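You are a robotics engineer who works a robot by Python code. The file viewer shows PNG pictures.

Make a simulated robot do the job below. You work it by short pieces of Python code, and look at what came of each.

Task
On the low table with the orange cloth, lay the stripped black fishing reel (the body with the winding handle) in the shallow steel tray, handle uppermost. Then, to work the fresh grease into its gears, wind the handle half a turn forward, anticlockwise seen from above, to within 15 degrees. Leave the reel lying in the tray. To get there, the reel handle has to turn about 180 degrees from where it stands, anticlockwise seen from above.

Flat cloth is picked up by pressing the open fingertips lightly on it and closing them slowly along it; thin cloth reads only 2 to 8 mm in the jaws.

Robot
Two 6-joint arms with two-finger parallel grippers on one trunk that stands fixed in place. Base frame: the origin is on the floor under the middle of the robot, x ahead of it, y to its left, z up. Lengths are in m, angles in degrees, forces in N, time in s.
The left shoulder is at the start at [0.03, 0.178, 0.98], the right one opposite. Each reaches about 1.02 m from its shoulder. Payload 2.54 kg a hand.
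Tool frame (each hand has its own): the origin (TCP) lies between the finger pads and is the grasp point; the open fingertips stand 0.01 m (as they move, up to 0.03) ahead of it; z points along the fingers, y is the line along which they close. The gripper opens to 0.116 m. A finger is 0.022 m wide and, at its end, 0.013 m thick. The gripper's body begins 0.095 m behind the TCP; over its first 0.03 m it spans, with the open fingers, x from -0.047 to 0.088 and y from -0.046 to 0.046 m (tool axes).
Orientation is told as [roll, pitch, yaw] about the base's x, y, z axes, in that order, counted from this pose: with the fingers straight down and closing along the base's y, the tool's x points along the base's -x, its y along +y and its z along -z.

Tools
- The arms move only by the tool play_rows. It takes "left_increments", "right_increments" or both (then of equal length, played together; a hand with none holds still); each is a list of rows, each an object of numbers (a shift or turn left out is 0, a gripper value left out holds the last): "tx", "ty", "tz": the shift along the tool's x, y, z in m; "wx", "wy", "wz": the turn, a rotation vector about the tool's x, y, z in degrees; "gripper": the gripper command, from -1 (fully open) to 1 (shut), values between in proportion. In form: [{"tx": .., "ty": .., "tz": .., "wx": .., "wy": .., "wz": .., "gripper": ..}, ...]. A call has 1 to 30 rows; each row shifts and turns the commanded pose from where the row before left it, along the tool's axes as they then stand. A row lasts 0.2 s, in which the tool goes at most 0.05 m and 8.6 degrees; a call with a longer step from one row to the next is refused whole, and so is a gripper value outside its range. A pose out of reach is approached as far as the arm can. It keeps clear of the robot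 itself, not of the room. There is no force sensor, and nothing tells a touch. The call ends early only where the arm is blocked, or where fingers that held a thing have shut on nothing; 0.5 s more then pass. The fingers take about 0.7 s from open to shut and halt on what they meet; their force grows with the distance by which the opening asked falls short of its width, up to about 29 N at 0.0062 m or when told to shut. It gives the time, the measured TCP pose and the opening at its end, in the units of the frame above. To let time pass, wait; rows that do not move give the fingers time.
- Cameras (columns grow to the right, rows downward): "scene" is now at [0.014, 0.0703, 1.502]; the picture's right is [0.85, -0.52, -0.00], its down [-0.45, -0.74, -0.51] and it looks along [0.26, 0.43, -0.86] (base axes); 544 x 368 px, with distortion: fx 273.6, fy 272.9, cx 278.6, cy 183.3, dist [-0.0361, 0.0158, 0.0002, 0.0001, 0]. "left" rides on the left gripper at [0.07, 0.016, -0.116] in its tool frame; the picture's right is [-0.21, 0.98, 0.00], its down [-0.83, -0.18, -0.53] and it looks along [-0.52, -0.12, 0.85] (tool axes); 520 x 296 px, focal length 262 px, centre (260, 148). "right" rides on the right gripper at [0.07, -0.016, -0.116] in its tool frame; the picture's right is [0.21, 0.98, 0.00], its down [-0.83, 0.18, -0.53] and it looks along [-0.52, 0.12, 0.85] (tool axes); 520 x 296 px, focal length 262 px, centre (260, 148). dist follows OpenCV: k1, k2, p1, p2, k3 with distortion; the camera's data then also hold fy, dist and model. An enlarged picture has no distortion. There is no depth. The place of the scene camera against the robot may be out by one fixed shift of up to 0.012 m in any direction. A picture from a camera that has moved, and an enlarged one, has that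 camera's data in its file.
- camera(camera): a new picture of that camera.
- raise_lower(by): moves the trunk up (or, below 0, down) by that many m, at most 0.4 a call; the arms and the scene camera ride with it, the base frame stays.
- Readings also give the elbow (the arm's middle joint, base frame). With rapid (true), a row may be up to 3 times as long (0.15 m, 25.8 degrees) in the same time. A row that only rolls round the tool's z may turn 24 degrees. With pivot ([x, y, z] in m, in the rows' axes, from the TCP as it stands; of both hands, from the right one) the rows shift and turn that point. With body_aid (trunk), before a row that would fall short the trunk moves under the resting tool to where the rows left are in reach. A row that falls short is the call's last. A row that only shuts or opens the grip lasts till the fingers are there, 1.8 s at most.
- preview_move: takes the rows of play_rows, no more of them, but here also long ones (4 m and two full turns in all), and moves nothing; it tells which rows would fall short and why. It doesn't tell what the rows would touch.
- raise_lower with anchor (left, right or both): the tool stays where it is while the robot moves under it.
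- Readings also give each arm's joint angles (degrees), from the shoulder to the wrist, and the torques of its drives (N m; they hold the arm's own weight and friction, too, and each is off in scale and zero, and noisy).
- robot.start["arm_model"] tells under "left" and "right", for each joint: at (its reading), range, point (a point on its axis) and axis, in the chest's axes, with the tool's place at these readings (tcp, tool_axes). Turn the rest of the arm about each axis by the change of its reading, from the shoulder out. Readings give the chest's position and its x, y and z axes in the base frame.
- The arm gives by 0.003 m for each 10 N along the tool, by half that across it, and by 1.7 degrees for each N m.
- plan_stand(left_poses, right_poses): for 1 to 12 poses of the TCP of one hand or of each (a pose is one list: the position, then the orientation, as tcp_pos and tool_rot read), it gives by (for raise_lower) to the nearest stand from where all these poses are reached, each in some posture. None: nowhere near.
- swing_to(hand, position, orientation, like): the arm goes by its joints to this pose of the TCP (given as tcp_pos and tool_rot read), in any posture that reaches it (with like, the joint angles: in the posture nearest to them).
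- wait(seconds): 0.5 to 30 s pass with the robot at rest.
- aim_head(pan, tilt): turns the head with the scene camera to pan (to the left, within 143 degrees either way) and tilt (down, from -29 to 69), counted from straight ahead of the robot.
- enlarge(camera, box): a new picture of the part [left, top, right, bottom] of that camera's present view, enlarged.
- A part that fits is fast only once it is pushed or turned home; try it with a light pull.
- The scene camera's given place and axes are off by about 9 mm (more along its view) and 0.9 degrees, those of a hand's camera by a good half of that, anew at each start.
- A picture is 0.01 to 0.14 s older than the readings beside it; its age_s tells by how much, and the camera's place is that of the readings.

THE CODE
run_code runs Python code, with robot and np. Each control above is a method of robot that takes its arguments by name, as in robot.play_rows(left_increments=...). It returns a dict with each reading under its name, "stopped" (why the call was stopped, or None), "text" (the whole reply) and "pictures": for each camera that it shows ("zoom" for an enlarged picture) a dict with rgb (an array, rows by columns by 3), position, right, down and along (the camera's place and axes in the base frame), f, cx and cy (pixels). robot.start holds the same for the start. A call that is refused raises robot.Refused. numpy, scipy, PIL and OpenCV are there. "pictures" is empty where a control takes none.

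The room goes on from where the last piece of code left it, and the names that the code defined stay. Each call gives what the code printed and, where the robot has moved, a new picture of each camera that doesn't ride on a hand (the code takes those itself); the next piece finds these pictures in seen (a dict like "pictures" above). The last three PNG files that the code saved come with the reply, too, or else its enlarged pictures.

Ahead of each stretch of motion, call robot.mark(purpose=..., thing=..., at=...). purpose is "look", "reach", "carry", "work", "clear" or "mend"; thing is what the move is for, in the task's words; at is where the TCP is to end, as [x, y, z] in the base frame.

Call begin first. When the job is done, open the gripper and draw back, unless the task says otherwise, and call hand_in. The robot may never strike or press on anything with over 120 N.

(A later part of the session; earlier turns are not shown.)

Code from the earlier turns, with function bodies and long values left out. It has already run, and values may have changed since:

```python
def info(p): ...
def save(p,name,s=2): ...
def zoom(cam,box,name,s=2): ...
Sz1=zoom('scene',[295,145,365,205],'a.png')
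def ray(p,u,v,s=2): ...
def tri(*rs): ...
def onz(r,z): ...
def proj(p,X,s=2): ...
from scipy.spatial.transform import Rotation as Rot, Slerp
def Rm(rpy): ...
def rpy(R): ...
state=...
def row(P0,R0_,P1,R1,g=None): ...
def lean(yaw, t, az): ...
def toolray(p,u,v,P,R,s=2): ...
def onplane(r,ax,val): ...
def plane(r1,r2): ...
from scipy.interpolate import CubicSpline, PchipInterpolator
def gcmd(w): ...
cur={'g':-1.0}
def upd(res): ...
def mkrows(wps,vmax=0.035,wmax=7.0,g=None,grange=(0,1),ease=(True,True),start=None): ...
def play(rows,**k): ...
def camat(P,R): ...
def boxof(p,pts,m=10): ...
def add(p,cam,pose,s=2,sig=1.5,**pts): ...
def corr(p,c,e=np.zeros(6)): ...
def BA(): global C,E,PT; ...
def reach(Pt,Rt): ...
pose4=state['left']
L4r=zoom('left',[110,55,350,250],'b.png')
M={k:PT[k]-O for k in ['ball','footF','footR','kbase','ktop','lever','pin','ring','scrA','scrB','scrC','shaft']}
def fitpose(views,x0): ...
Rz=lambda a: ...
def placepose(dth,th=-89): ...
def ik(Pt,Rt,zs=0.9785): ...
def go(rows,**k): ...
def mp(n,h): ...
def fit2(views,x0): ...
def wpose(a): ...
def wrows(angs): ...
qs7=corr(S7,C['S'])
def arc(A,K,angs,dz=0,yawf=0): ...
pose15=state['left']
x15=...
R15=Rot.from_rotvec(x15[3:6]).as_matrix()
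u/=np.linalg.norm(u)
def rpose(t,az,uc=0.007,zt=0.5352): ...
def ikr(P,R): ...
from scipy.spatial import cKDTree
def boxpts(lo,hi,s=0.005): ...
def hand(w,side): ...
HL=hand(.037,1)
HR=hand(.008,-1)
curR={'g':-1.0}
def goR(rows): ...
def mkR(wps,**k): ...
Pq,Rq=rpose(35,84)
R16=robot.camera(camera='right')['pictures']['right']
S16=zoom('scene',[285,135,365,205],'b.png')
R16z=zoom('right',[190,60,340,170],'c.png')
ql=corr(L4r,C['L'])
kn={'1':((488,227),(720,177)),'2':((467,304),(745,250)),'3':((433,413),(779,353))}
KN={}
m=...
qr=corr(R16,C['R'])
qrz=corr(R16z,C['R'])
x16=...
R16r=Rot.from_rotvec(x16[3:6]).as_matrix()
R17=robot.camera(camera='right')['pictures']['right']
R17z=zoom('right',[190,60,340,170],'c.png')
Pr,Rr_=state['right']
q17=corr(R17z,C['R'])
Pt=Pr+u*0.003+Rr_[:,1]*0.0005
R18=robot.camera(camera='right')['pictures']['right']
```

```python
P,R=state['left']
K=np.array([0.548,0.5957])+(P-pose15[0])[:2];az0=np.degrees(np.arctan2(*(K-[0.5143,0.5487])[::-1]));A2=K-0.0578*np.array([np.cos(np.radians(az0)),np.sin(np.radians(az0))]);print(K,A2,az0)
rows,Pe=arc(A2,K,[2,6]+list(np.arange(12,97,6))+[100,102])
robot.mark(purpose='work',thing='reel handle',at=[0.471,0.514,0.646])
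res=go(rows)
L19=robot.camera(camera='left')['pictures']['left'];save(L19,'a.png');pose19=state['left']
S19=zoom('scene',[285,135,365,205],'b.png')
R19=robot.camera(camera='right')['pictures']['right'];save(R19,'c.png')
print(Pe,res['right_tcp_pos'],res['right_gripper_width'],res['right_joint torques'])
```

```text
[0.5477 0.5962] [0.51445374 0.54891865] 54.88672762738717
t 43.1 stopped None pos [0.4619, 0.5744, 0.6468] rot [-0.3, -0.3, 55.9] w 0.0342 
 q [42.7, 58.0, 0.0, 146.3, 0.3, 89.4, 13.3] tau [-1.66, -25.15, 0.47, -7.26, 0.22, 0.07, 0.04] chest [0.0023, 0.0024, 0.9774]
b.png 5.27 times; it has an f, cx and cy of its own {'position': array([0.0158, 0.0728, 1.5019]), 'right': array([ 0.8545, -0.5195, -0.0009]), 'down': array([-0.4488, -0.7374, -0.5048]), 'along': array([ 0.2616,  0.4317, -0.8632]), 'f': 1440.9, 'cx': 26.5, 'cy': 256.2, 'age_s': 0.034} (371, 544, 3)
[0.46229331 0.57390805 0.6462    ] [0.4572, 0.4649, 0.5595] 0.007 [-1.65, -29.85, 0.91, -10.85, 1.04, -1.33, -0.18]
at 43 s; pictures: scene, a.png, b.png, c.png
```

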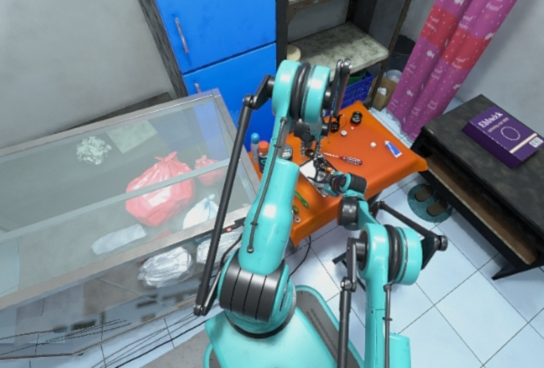

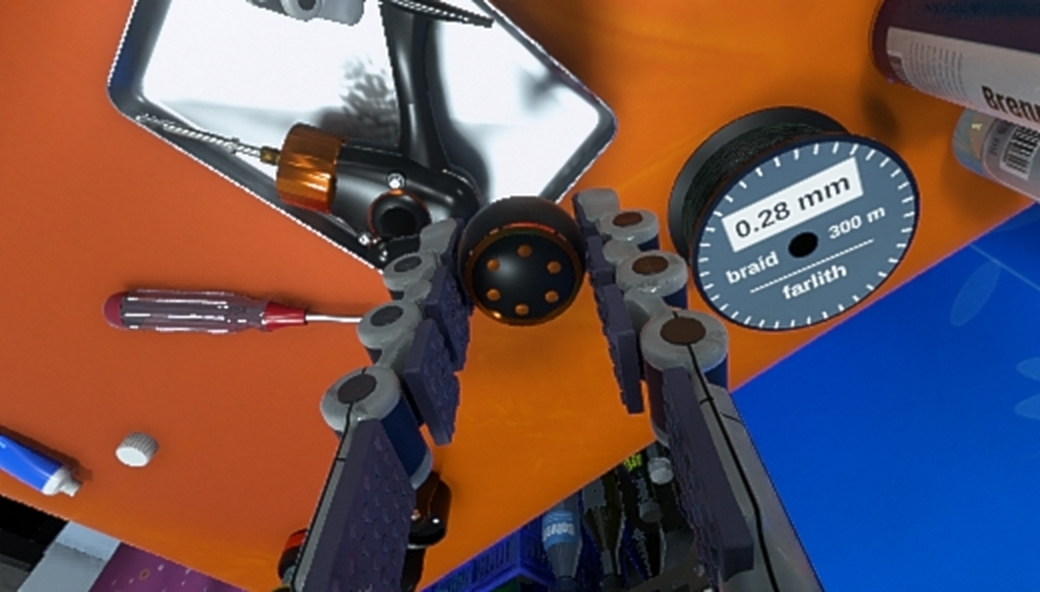

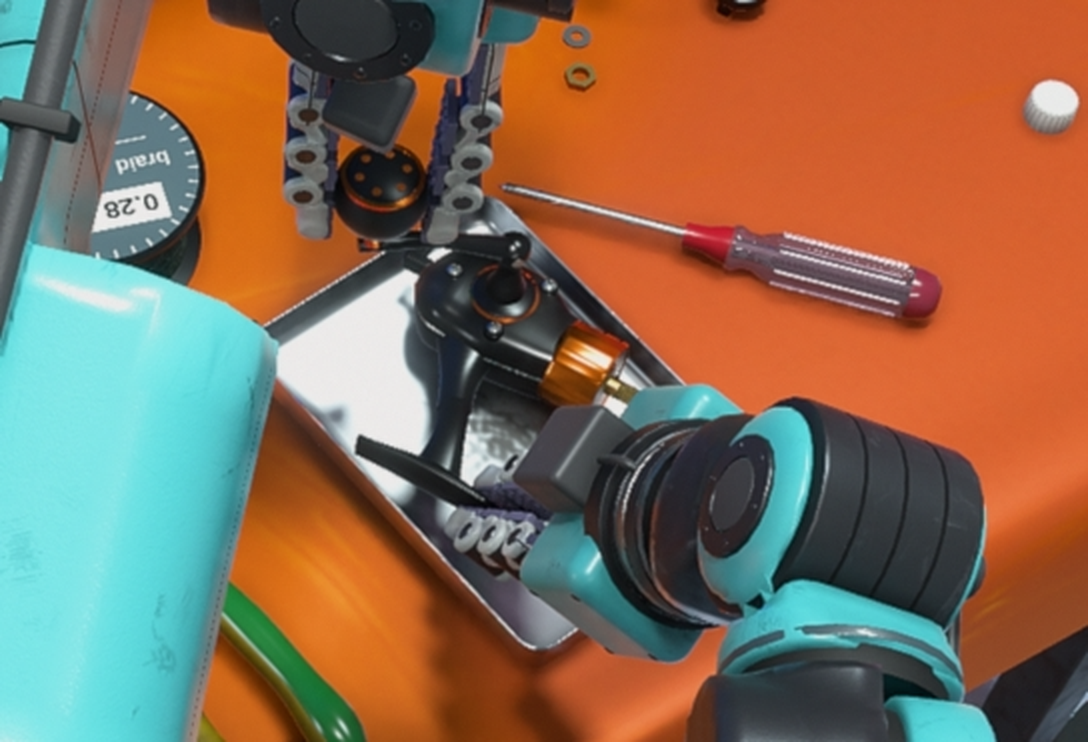

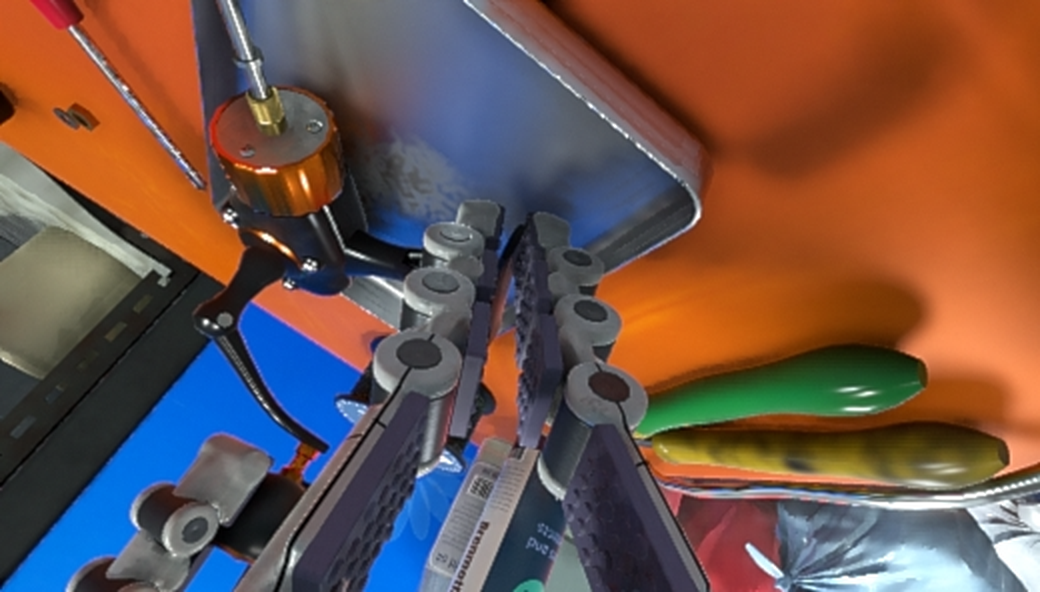

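```python
q=corr(L19,C['L']);qs=corr(S19,C['S'])
x0=x15.copy();x0[6]=115
x19=fit2([(q,dict(scrB=(396,180),scrC=(366,239),ktop=(523,280),footR=(493,24))),(qs,dict(scrA=(454,270),scrB=(494,329),scrC=(549,286),ktop=(384,174),ball=(514,247),ring=(505,293),footR=(357,437)))],x0)
P,R=state['left'];K=np.array([0.548,0.5957])+(P-pose15[0])[:2]
rem=180-x19[6];print(rem,K,np.linalg.norm(K-A2))
Pr,Rr_=np.array(res['right_tcp_pos']),Rm(res['right_tool_rot']);state['right']=(Pr,Rr_);tree=cKDTree(Pr+HR@Rr_.T)
for yf in [0,-0.1,-0.2]:
    out=[]
    for a in [20,40,55,rem,rem+5]:
        _,Pe=arc(A2,K,[a],yawf=yf);out.append(tree.query(Pe+HL@(Rz(a*yf)@R).T)[0].min())
    print(yf,np.round(out,3))
```

```text
pos [0.514  0.5489 0.5402] euler [  0.2  -0.7 -63.9] handle 116.0 res mm [-0.3  0.2 -0.7  0.  -0.2  0.  -0.1  0.3 -0.4  0.1 -0.2  0.1 -0.  -0.2
 -0.2 -0.  -0.4  0.6 -0.6  0.2  0.4 -0.5]
64.02240811542397 [0.4609 0.5721] 0.05835562131629405
0 [0.054 0.039 0.032 0.024 0.02 ]
-0.1 [0.053 0.037 0.029 0.026 0.025]
-0.2 [0.052 0.035 0.025 0.023 0.022]
at 43 s; pictures: none, as the robot has not moved
```

```python
rows,Pe=arc([0.5141,0.549],K,[2,6,12,18,24,30,36,42,48,54,59,62,64])
robot.mark(purpose='work',thing='reel handle',at=[float(x) for x in Pe.round(3)])
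res=go(rows)
L20=robot.camera(camera='left')['pictures']['left'];save(L20,'a.png');pose20=state['left']
S20=zoom('scene',[285,135,365,205],'b.png')
R20=robot.camera(camera='right')['pictures']['right'];save(R20,'c.png')
print(Pe,res['right_tcp_pos'],res['right_gripper_width'],res['right_joint torques'])
```

```text
t 46.4 stopped None pos [0.471, 0.5138, 0.6468] rot [-0.3, -0.4, 55.8] w 0.0342 
 q [37.4, 55.3, 0.0, 151.1, 0.2, 89.3, 18.6] tau [-0.98, -23.39, 0.38, -5.71, 0.11, 0.36, 0.0] chest [0.0025, 0.0023, 0.9774]
b.png 5.27 times; it has an f, cx and cy of its own {'position': array([0.016 , 0.0726, 1.5019]), 'right': array([ 0.8545, -0.5195, -0.0011]), 'down': array([-0.4489, -0.7373, -0.5048]), 'along': array([ 0.2614,  0.4318, -0.8632]), 'f': 1440.9, 'cx': 26.5, 'cy': 256.2, 'age_s': 0.035} (371, 544, 3)
[0.47101651 0.51361053 0.6468    ] [0.4559, 0.4643, 0.5581] 0.0066 [-1.09, -31.4, 0.75, -12.19, 1.25, -1.99, -0.14]
at 47 s; pictures: scene, a.png, b.png, c.png
```

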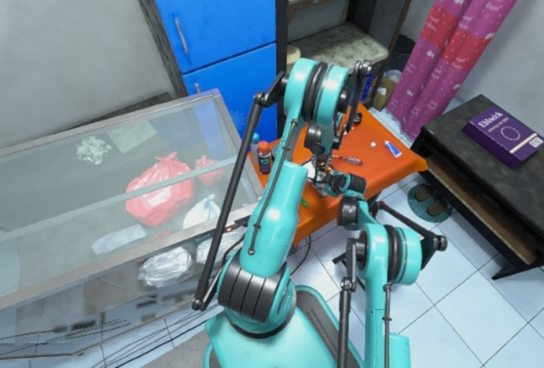

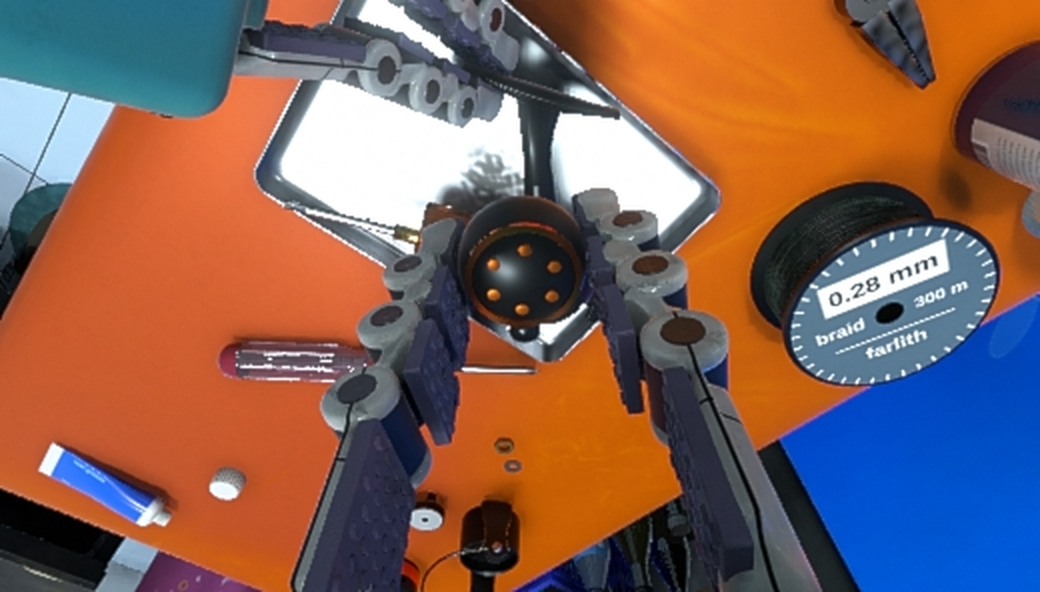

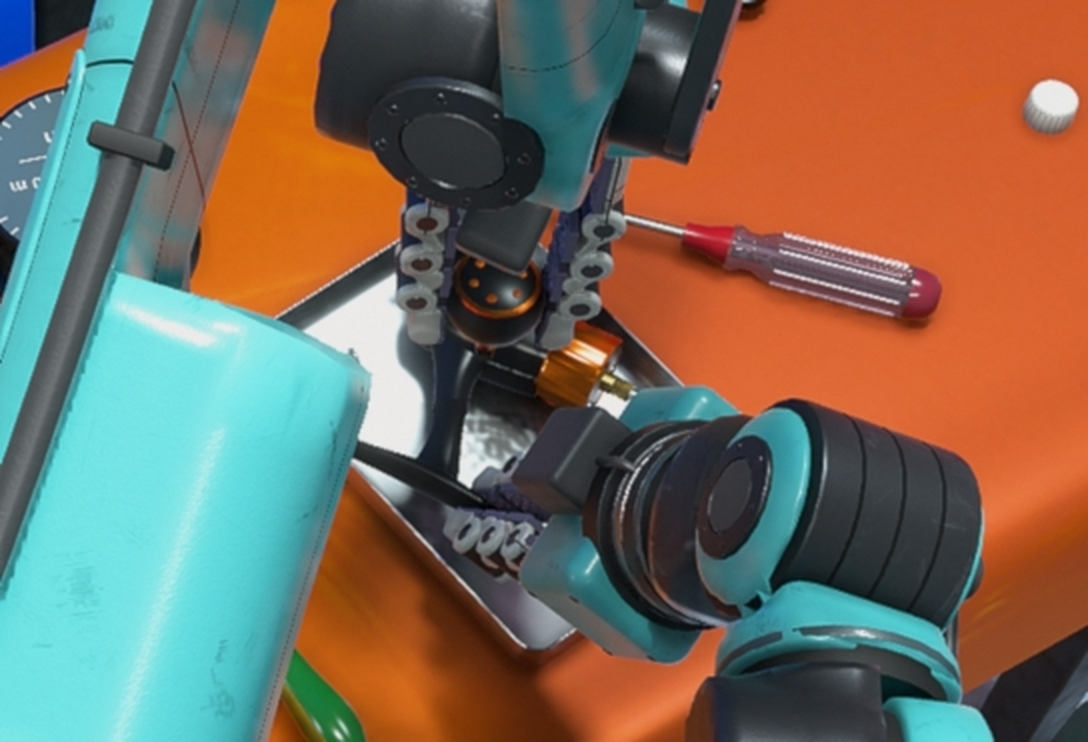

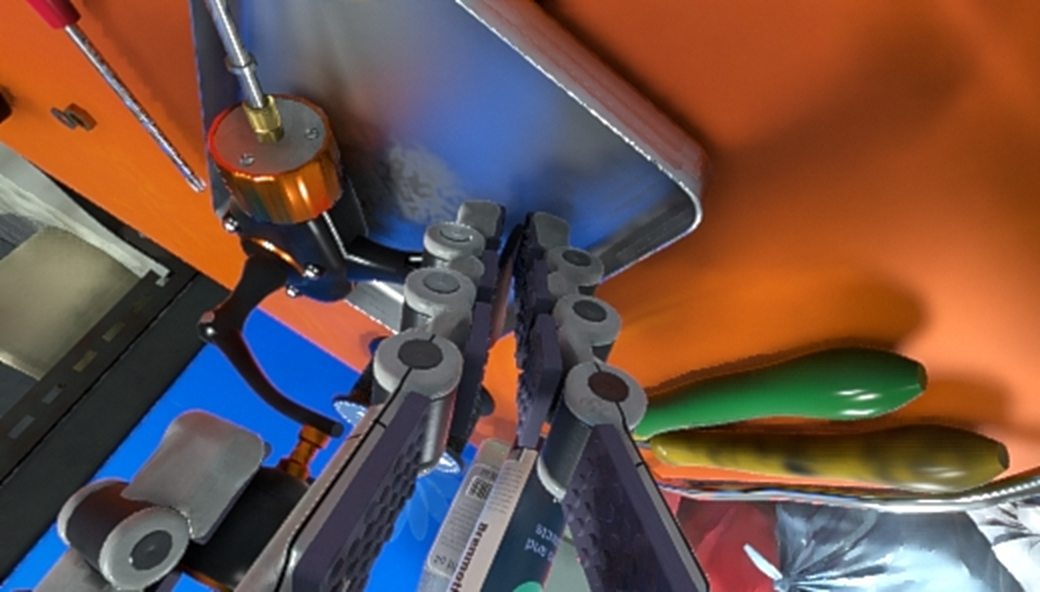

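```python
q=corr(L20,C['L']);qs=corr(S20,C['S']);qr=corr(R20,C['R']);qr['position']=qr['position']-[0.003,0.0005,0.0005]
x0=x19.copy();x0[6]=180
x20=fit2([(q,dict(ktop=(523,280),footR=(620,115),ball=(526,329))),(qs,dict(ktop=(497,284))),(qr,dict(scrA=(292,291),scrB=(311,271),scrC=(232,224),ball=(219,326),kbase=(315,434)))],x0)
state['right']=(np.array(res['right_tcp_pos']),Rm(res['right_tool_rot']))
P,R=state['left'];Pr,Rr_=state['right']
PL=P+[0,0.02,0.10];PR1=Pr-0.05*Rr_[:,2];PR2=Pr+[-0.01,-0.13,0.12]
for f in np.linspace(0,1,6):
    print(f,cKDTree(Pr+(PR2-Pr)*f+hand(.02,-1)@Rr_.T).query(P+(PL-P)*f+hand(.06,1)@R.T)[0].min().round(3),cKDTree(Pr-0.17*f*Rr_[:,2]+hand(.02,-1)@Rr_.T).query(P+(PL-P)*f+hand(.06,1)@R.T)[0].min().round(3))
```

```text
pos [0.5112 0.5518 0.5388] euler [  0.7   0.3 -61.2] handle 180.1 res mm [-0.1  0.2 -0.3  0.9 -0.5 -1.2  0.5 -1.3  0.7  0.6  0.6 -0.4 -0.6 -0.8
 -0.3  1.9  1.2 -0.9]
0.0 0.025 0.025
0.2 0.045 0.038
0.4 0.066 0.051
0.6000000000000001 0.087 0.066
0.8 0.109 0.08
1.0 0.133 0.095
at 47 s; pictures: none, as the robot has not moved
```

```python
P,R=state['left'];Pr,Rr_=state['right']
PL=P+[0,0.02,0.14];PR1=Pr-0.055*Rr_[:,2];PR2=Pr+[0.0,-0.17,0.16]
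cur['g']=gcmd(0.06);curR['g']=gcmd(0.018)
def samp(P0,R0_,wps,n,g0,g1,gr):
    Ps=np.array([P0]+wps);T=np.r_[0,np.cumsum(np.linalg.norm(np.diff(Ps,axis=0),axis=1))]
    s=np.linspace(0,1,n+1);pp=PchipInterpolator(T,Ps)((3*s**2-2*s**3)*T[-1])
    return [row(pp[i],R0_,pp[i+1],R0_,g0+(g1-g0)*np.clip((s[i+1]-gr[0])/(gr[1]-gr[0]),0,1)) for i in range(n)]
lr=[{},{},dict(gripper=gcmd(0.04)),dict(gripper=gcmd(0.06)),{},{}]+samp(P,R,[P+[0,0,0.04],PL],10,gcmd(0.06),-1,(0.45,0.95))
rr=[dict(gripper=gcmd(0.018)),{},{},{},{},{}]+samp(Pr,Rr_,[PR1,PR2],10,gcmd(0.018),-1,(0.45,0.95))
t=robot.preview_move(left_increments=lr,right_increments=rr)['text'];assert t.startswith('every row'),t
robot.mark(purpose='clear',thing='stripped black fishing reel',at=[float(x) for x in PL.round(3)])
res=upd(robot.play_rows(left_increments=lr,right_increments=rr));print(res['right_tcp_pos'],res['right_gripper_width'])
L21=robot.camera(camera='left')['pictures']['left'];save(L21,'a.png')
S21=zoom('scene',[285,135,365,205],'b.png')
R21=robot.camera(camera='right')['pictures']['right'];save(R21,'c.png')
```

```text
t 51.7 stopped None pos [0.4708, 0.5325, 0.7845] rot [0.2, 0.0, 56.0] w 0.116 
 q [38.7, 38.9, 0.0, 132.6, -0.1, 89.7, 17.1] tau [-0.09, -23.36, 0.38, -10.28, 0.02, -0.07, -0.04] chest [0.0017, 0.0032, 0.9786]
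[0.4567, 0.294, 0.7179] 0.116
b.png 5.27 times; it has an f, cx and cy of its own {'position': array([0.0156, 0.0715, 1.5019]), 'right': array([ 0.8545, -0.5195, -0.0012]), 'down': array([-0.4488, -0.737 , -0.5054]), 'along': array([ 0.2617,  0.4324, -0.8629]), 'f': 1440.9, 'cx': 26.5, 'cy': 256.2, 'age_s': 0.03} (371, 544, 3)
at 52 s; pictures: scene, a.png, b.png, c.png
```

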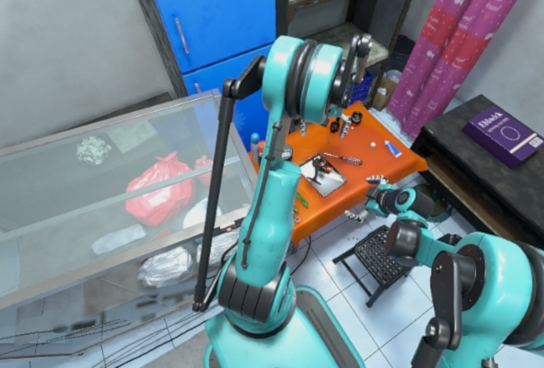

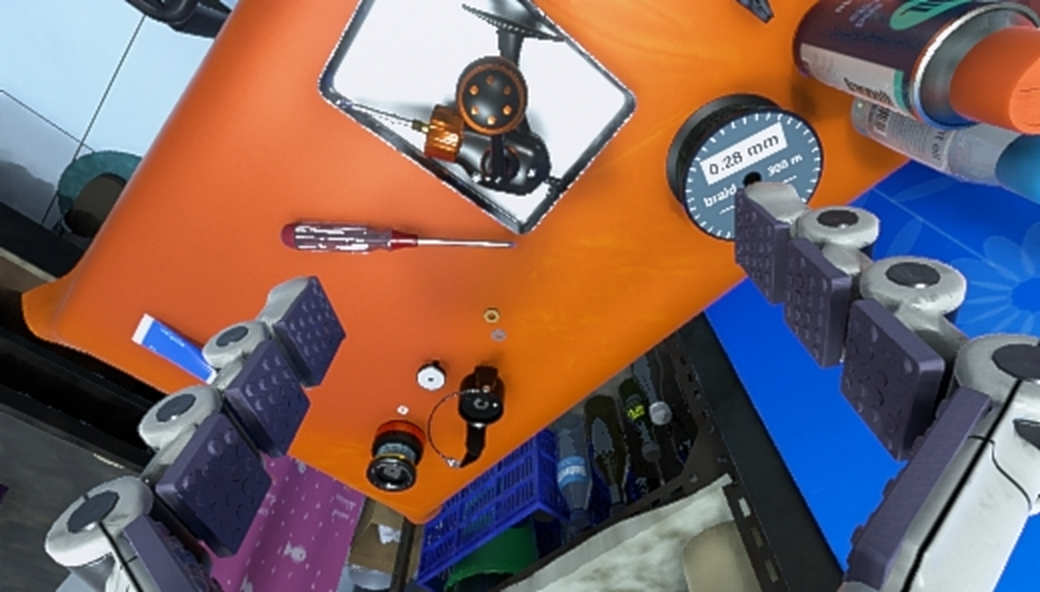

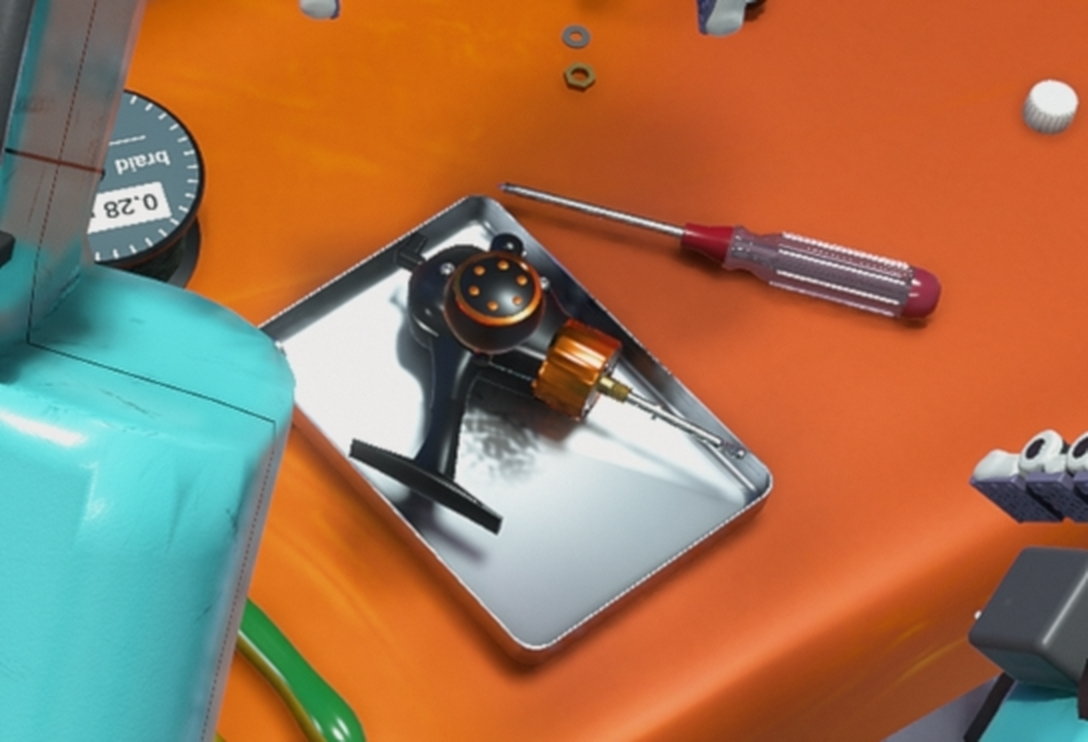

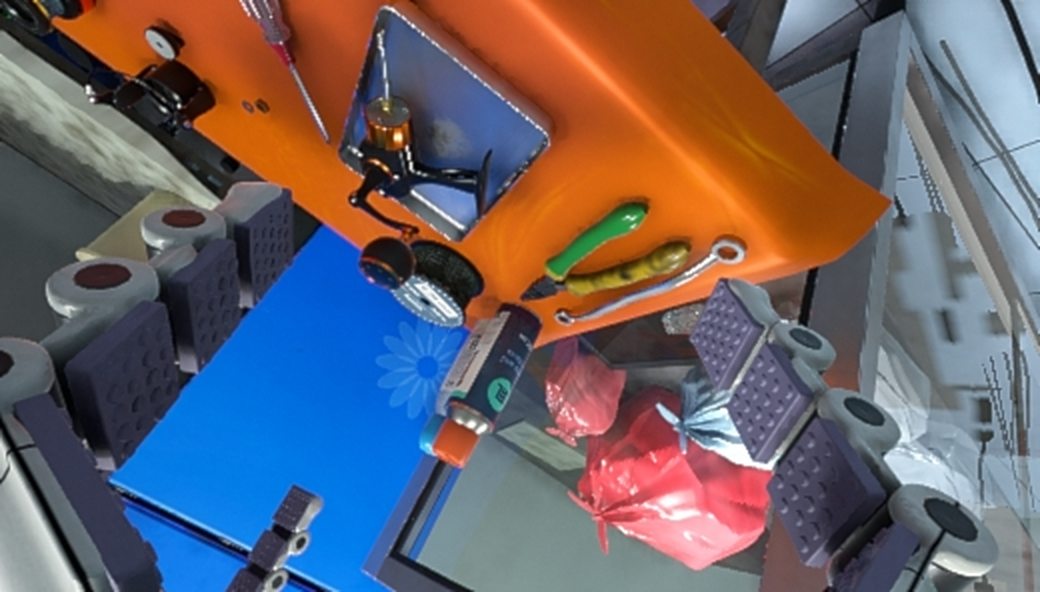

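```python
L21z=zoom('left',[155,0,325,120],'a.png')
R21z=zoom('right',[160,0,290,150],'b.png')
R21y=zoom('right',[205,65,275,125],'c.png')
```

```text
a.png 2.47 times; it has an f, cx and cy of its own {'position': array([0.4201, 0.4826, 0.9017]), 'right': array([-0.689 ,  0.7249,  0.0017]), 'down': array([0.6128, 0.5812, 0.5354]), 'along': array([ 0.3871,  0.3699, -0.8446]), 'f': 645.2, 'cx': 309.3, 'cy': 365.1, 'age_s': 0.039} (296, 520, 3)
b.png 1.97 times; it has an f, cx and cy of its own {'position': array([0.497 , 0.1824, 0.7843]), 'right': array([-0.7539, -0.5116, -0.4122]), 'down': array([-0.5859,  0.2397,  0.7741]), 'along': array([-0.2972,  0.8252, -0.4805]), 'f': 516.2, 'cx': 329.1, 'cy': 292.1, 'age_s': 0.039} (296, 520, 3)
c.png 4.93 times; it has an f, cx and cy of its own {'position': array([0.497 , 0.1824, 0.7843]), 'right': array([-0.7539, -0.5116, -0.4122]), 'down': array([-0.5859,  0.2397,  0.7741]), 'along': array([-0.2972,  0.8252, -0.4805]), 'f': 1290.5, 'cx': 358.7, 'cy': 409.5, 'age_s': 0.039} (296, 520, 3)
at 52 s; pictures: a.png, b.png, c.png
```

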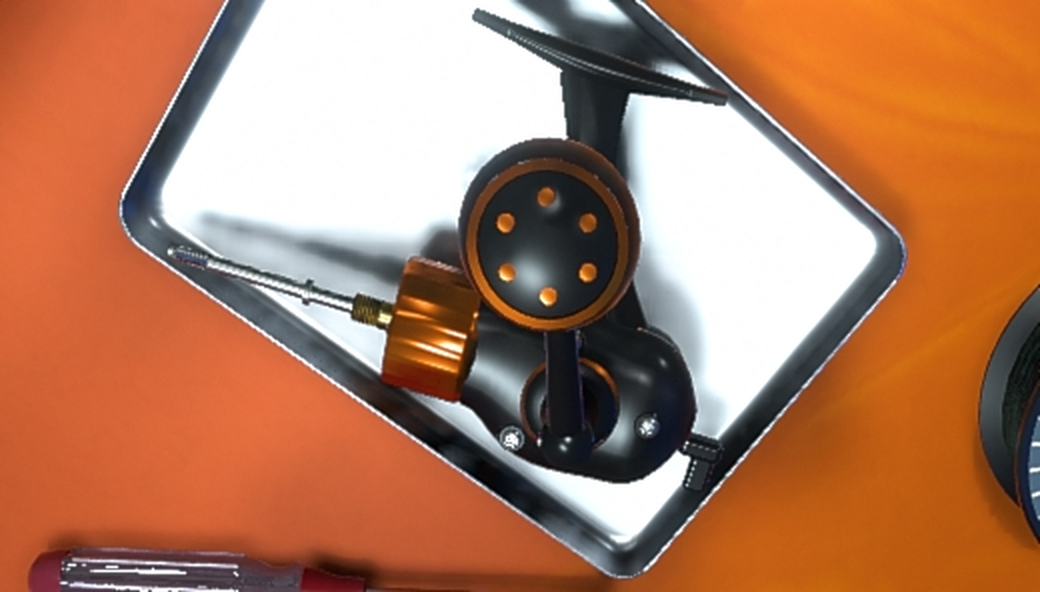

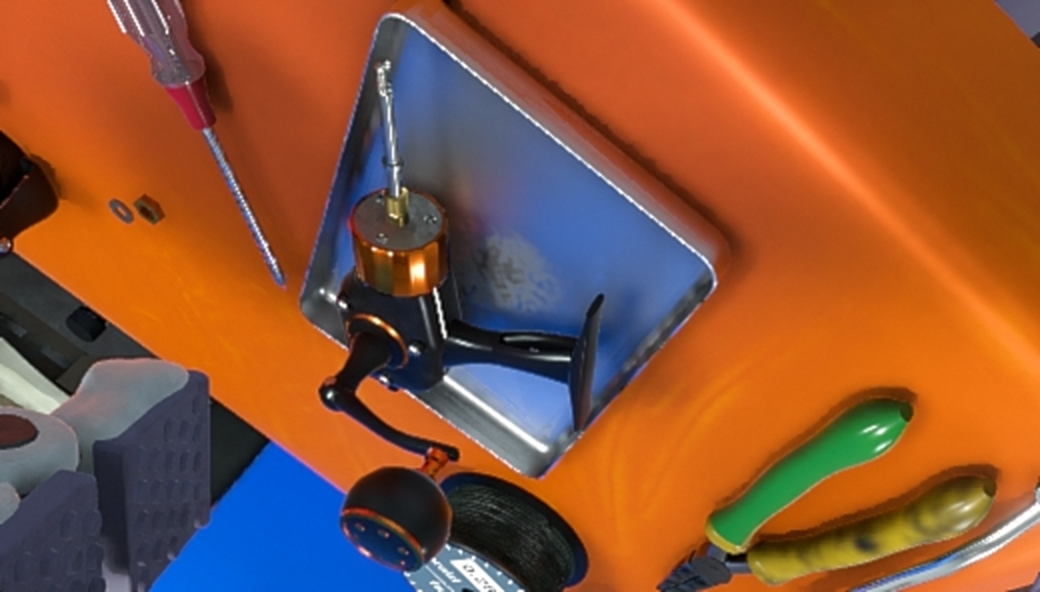

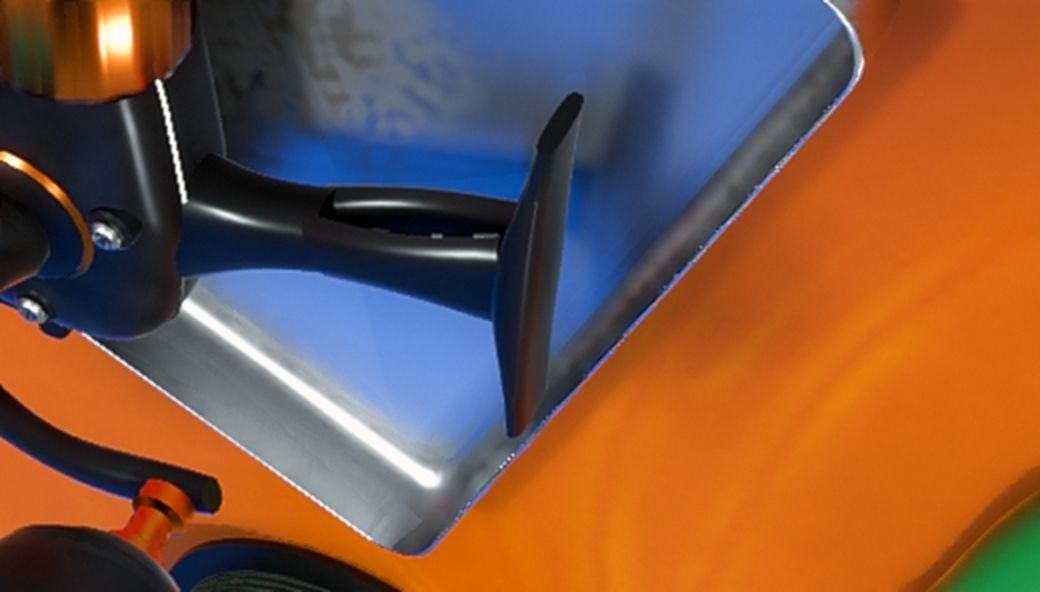

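```python
q=corr(L21z,C['L']);qs=corr(S21,C['S'])
x21=fit2([(q,dict(ktop=(547,247),footR=(726,103),footF=(473,17),ball=(567,442),scrA=(647,426),scrC=(511,438))),(qs,dict(ktop=(498,285),ball=(506,247),scrA=(447,269),footR=(353,439),footF=(502,518)))],x20)
a=np.array([onz(ray(qs,*uv),0.5335) for uv in [(772,485),(535,649)]]);b=np.array([onz(ray(qs7,*uv),0.5335) for uv in [(759,541),(497,690)]])
def tp(c):
    d=c[0]-c[1];d/=np.linalg.norm(d);return c.mean(0)+0.0875*np.array([-d[1],d[0],0]),np.degrees(np.arctan2(d[1],d[0]))
print('tray',tp(a),tp(b),np.linalg.norm(tp(a)[0]-tp(b)[0]))
s0=[onz(ray(corr(Sz1,C['S']),*uv),0.528) for uv in [(420,137),(945,210)]];s1=[onz(ray(qs,*uv),0.528) for uv in [(498,186),(939,298)]]
for s in(s0,s1):print('screwdriver',(s[0]+s[1])/2,np.degrees(np.arctan2(*(s[0]-s[1])[1::-1])))
```

```text
pos [0.5123 0.5507 0.5411] euler [  2.4   0.  -63.3] handle 182.7 res mm [-0.1  0.4  0.   0.3 -0.8 -0.9 -0.1 -0.5  0.3  0.6 -0.3  1.1 -0.2  0.1
 -0.3  1.  -0.5 -0.2 -0.2 -0.3 -0.1  0.2]
tray (array([0.49377116, 0.5130122 , 0.5335    ]), np.float64(5.396292239899041)) (array([0.48002052, 0.50114774, 0.5335    ]), np.float64(0.412192741402328)) 0.018161655227841526
screwdriver [0.61575 0.53495 0.528  ] 139.2347837378875
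screwdriver [0.6207 0.5398 0.528 ] 131.11631404736775
at 52 s; pictures: none, as the robot has not moved
```

Request:
hand_in()

```text
Handed in.
```

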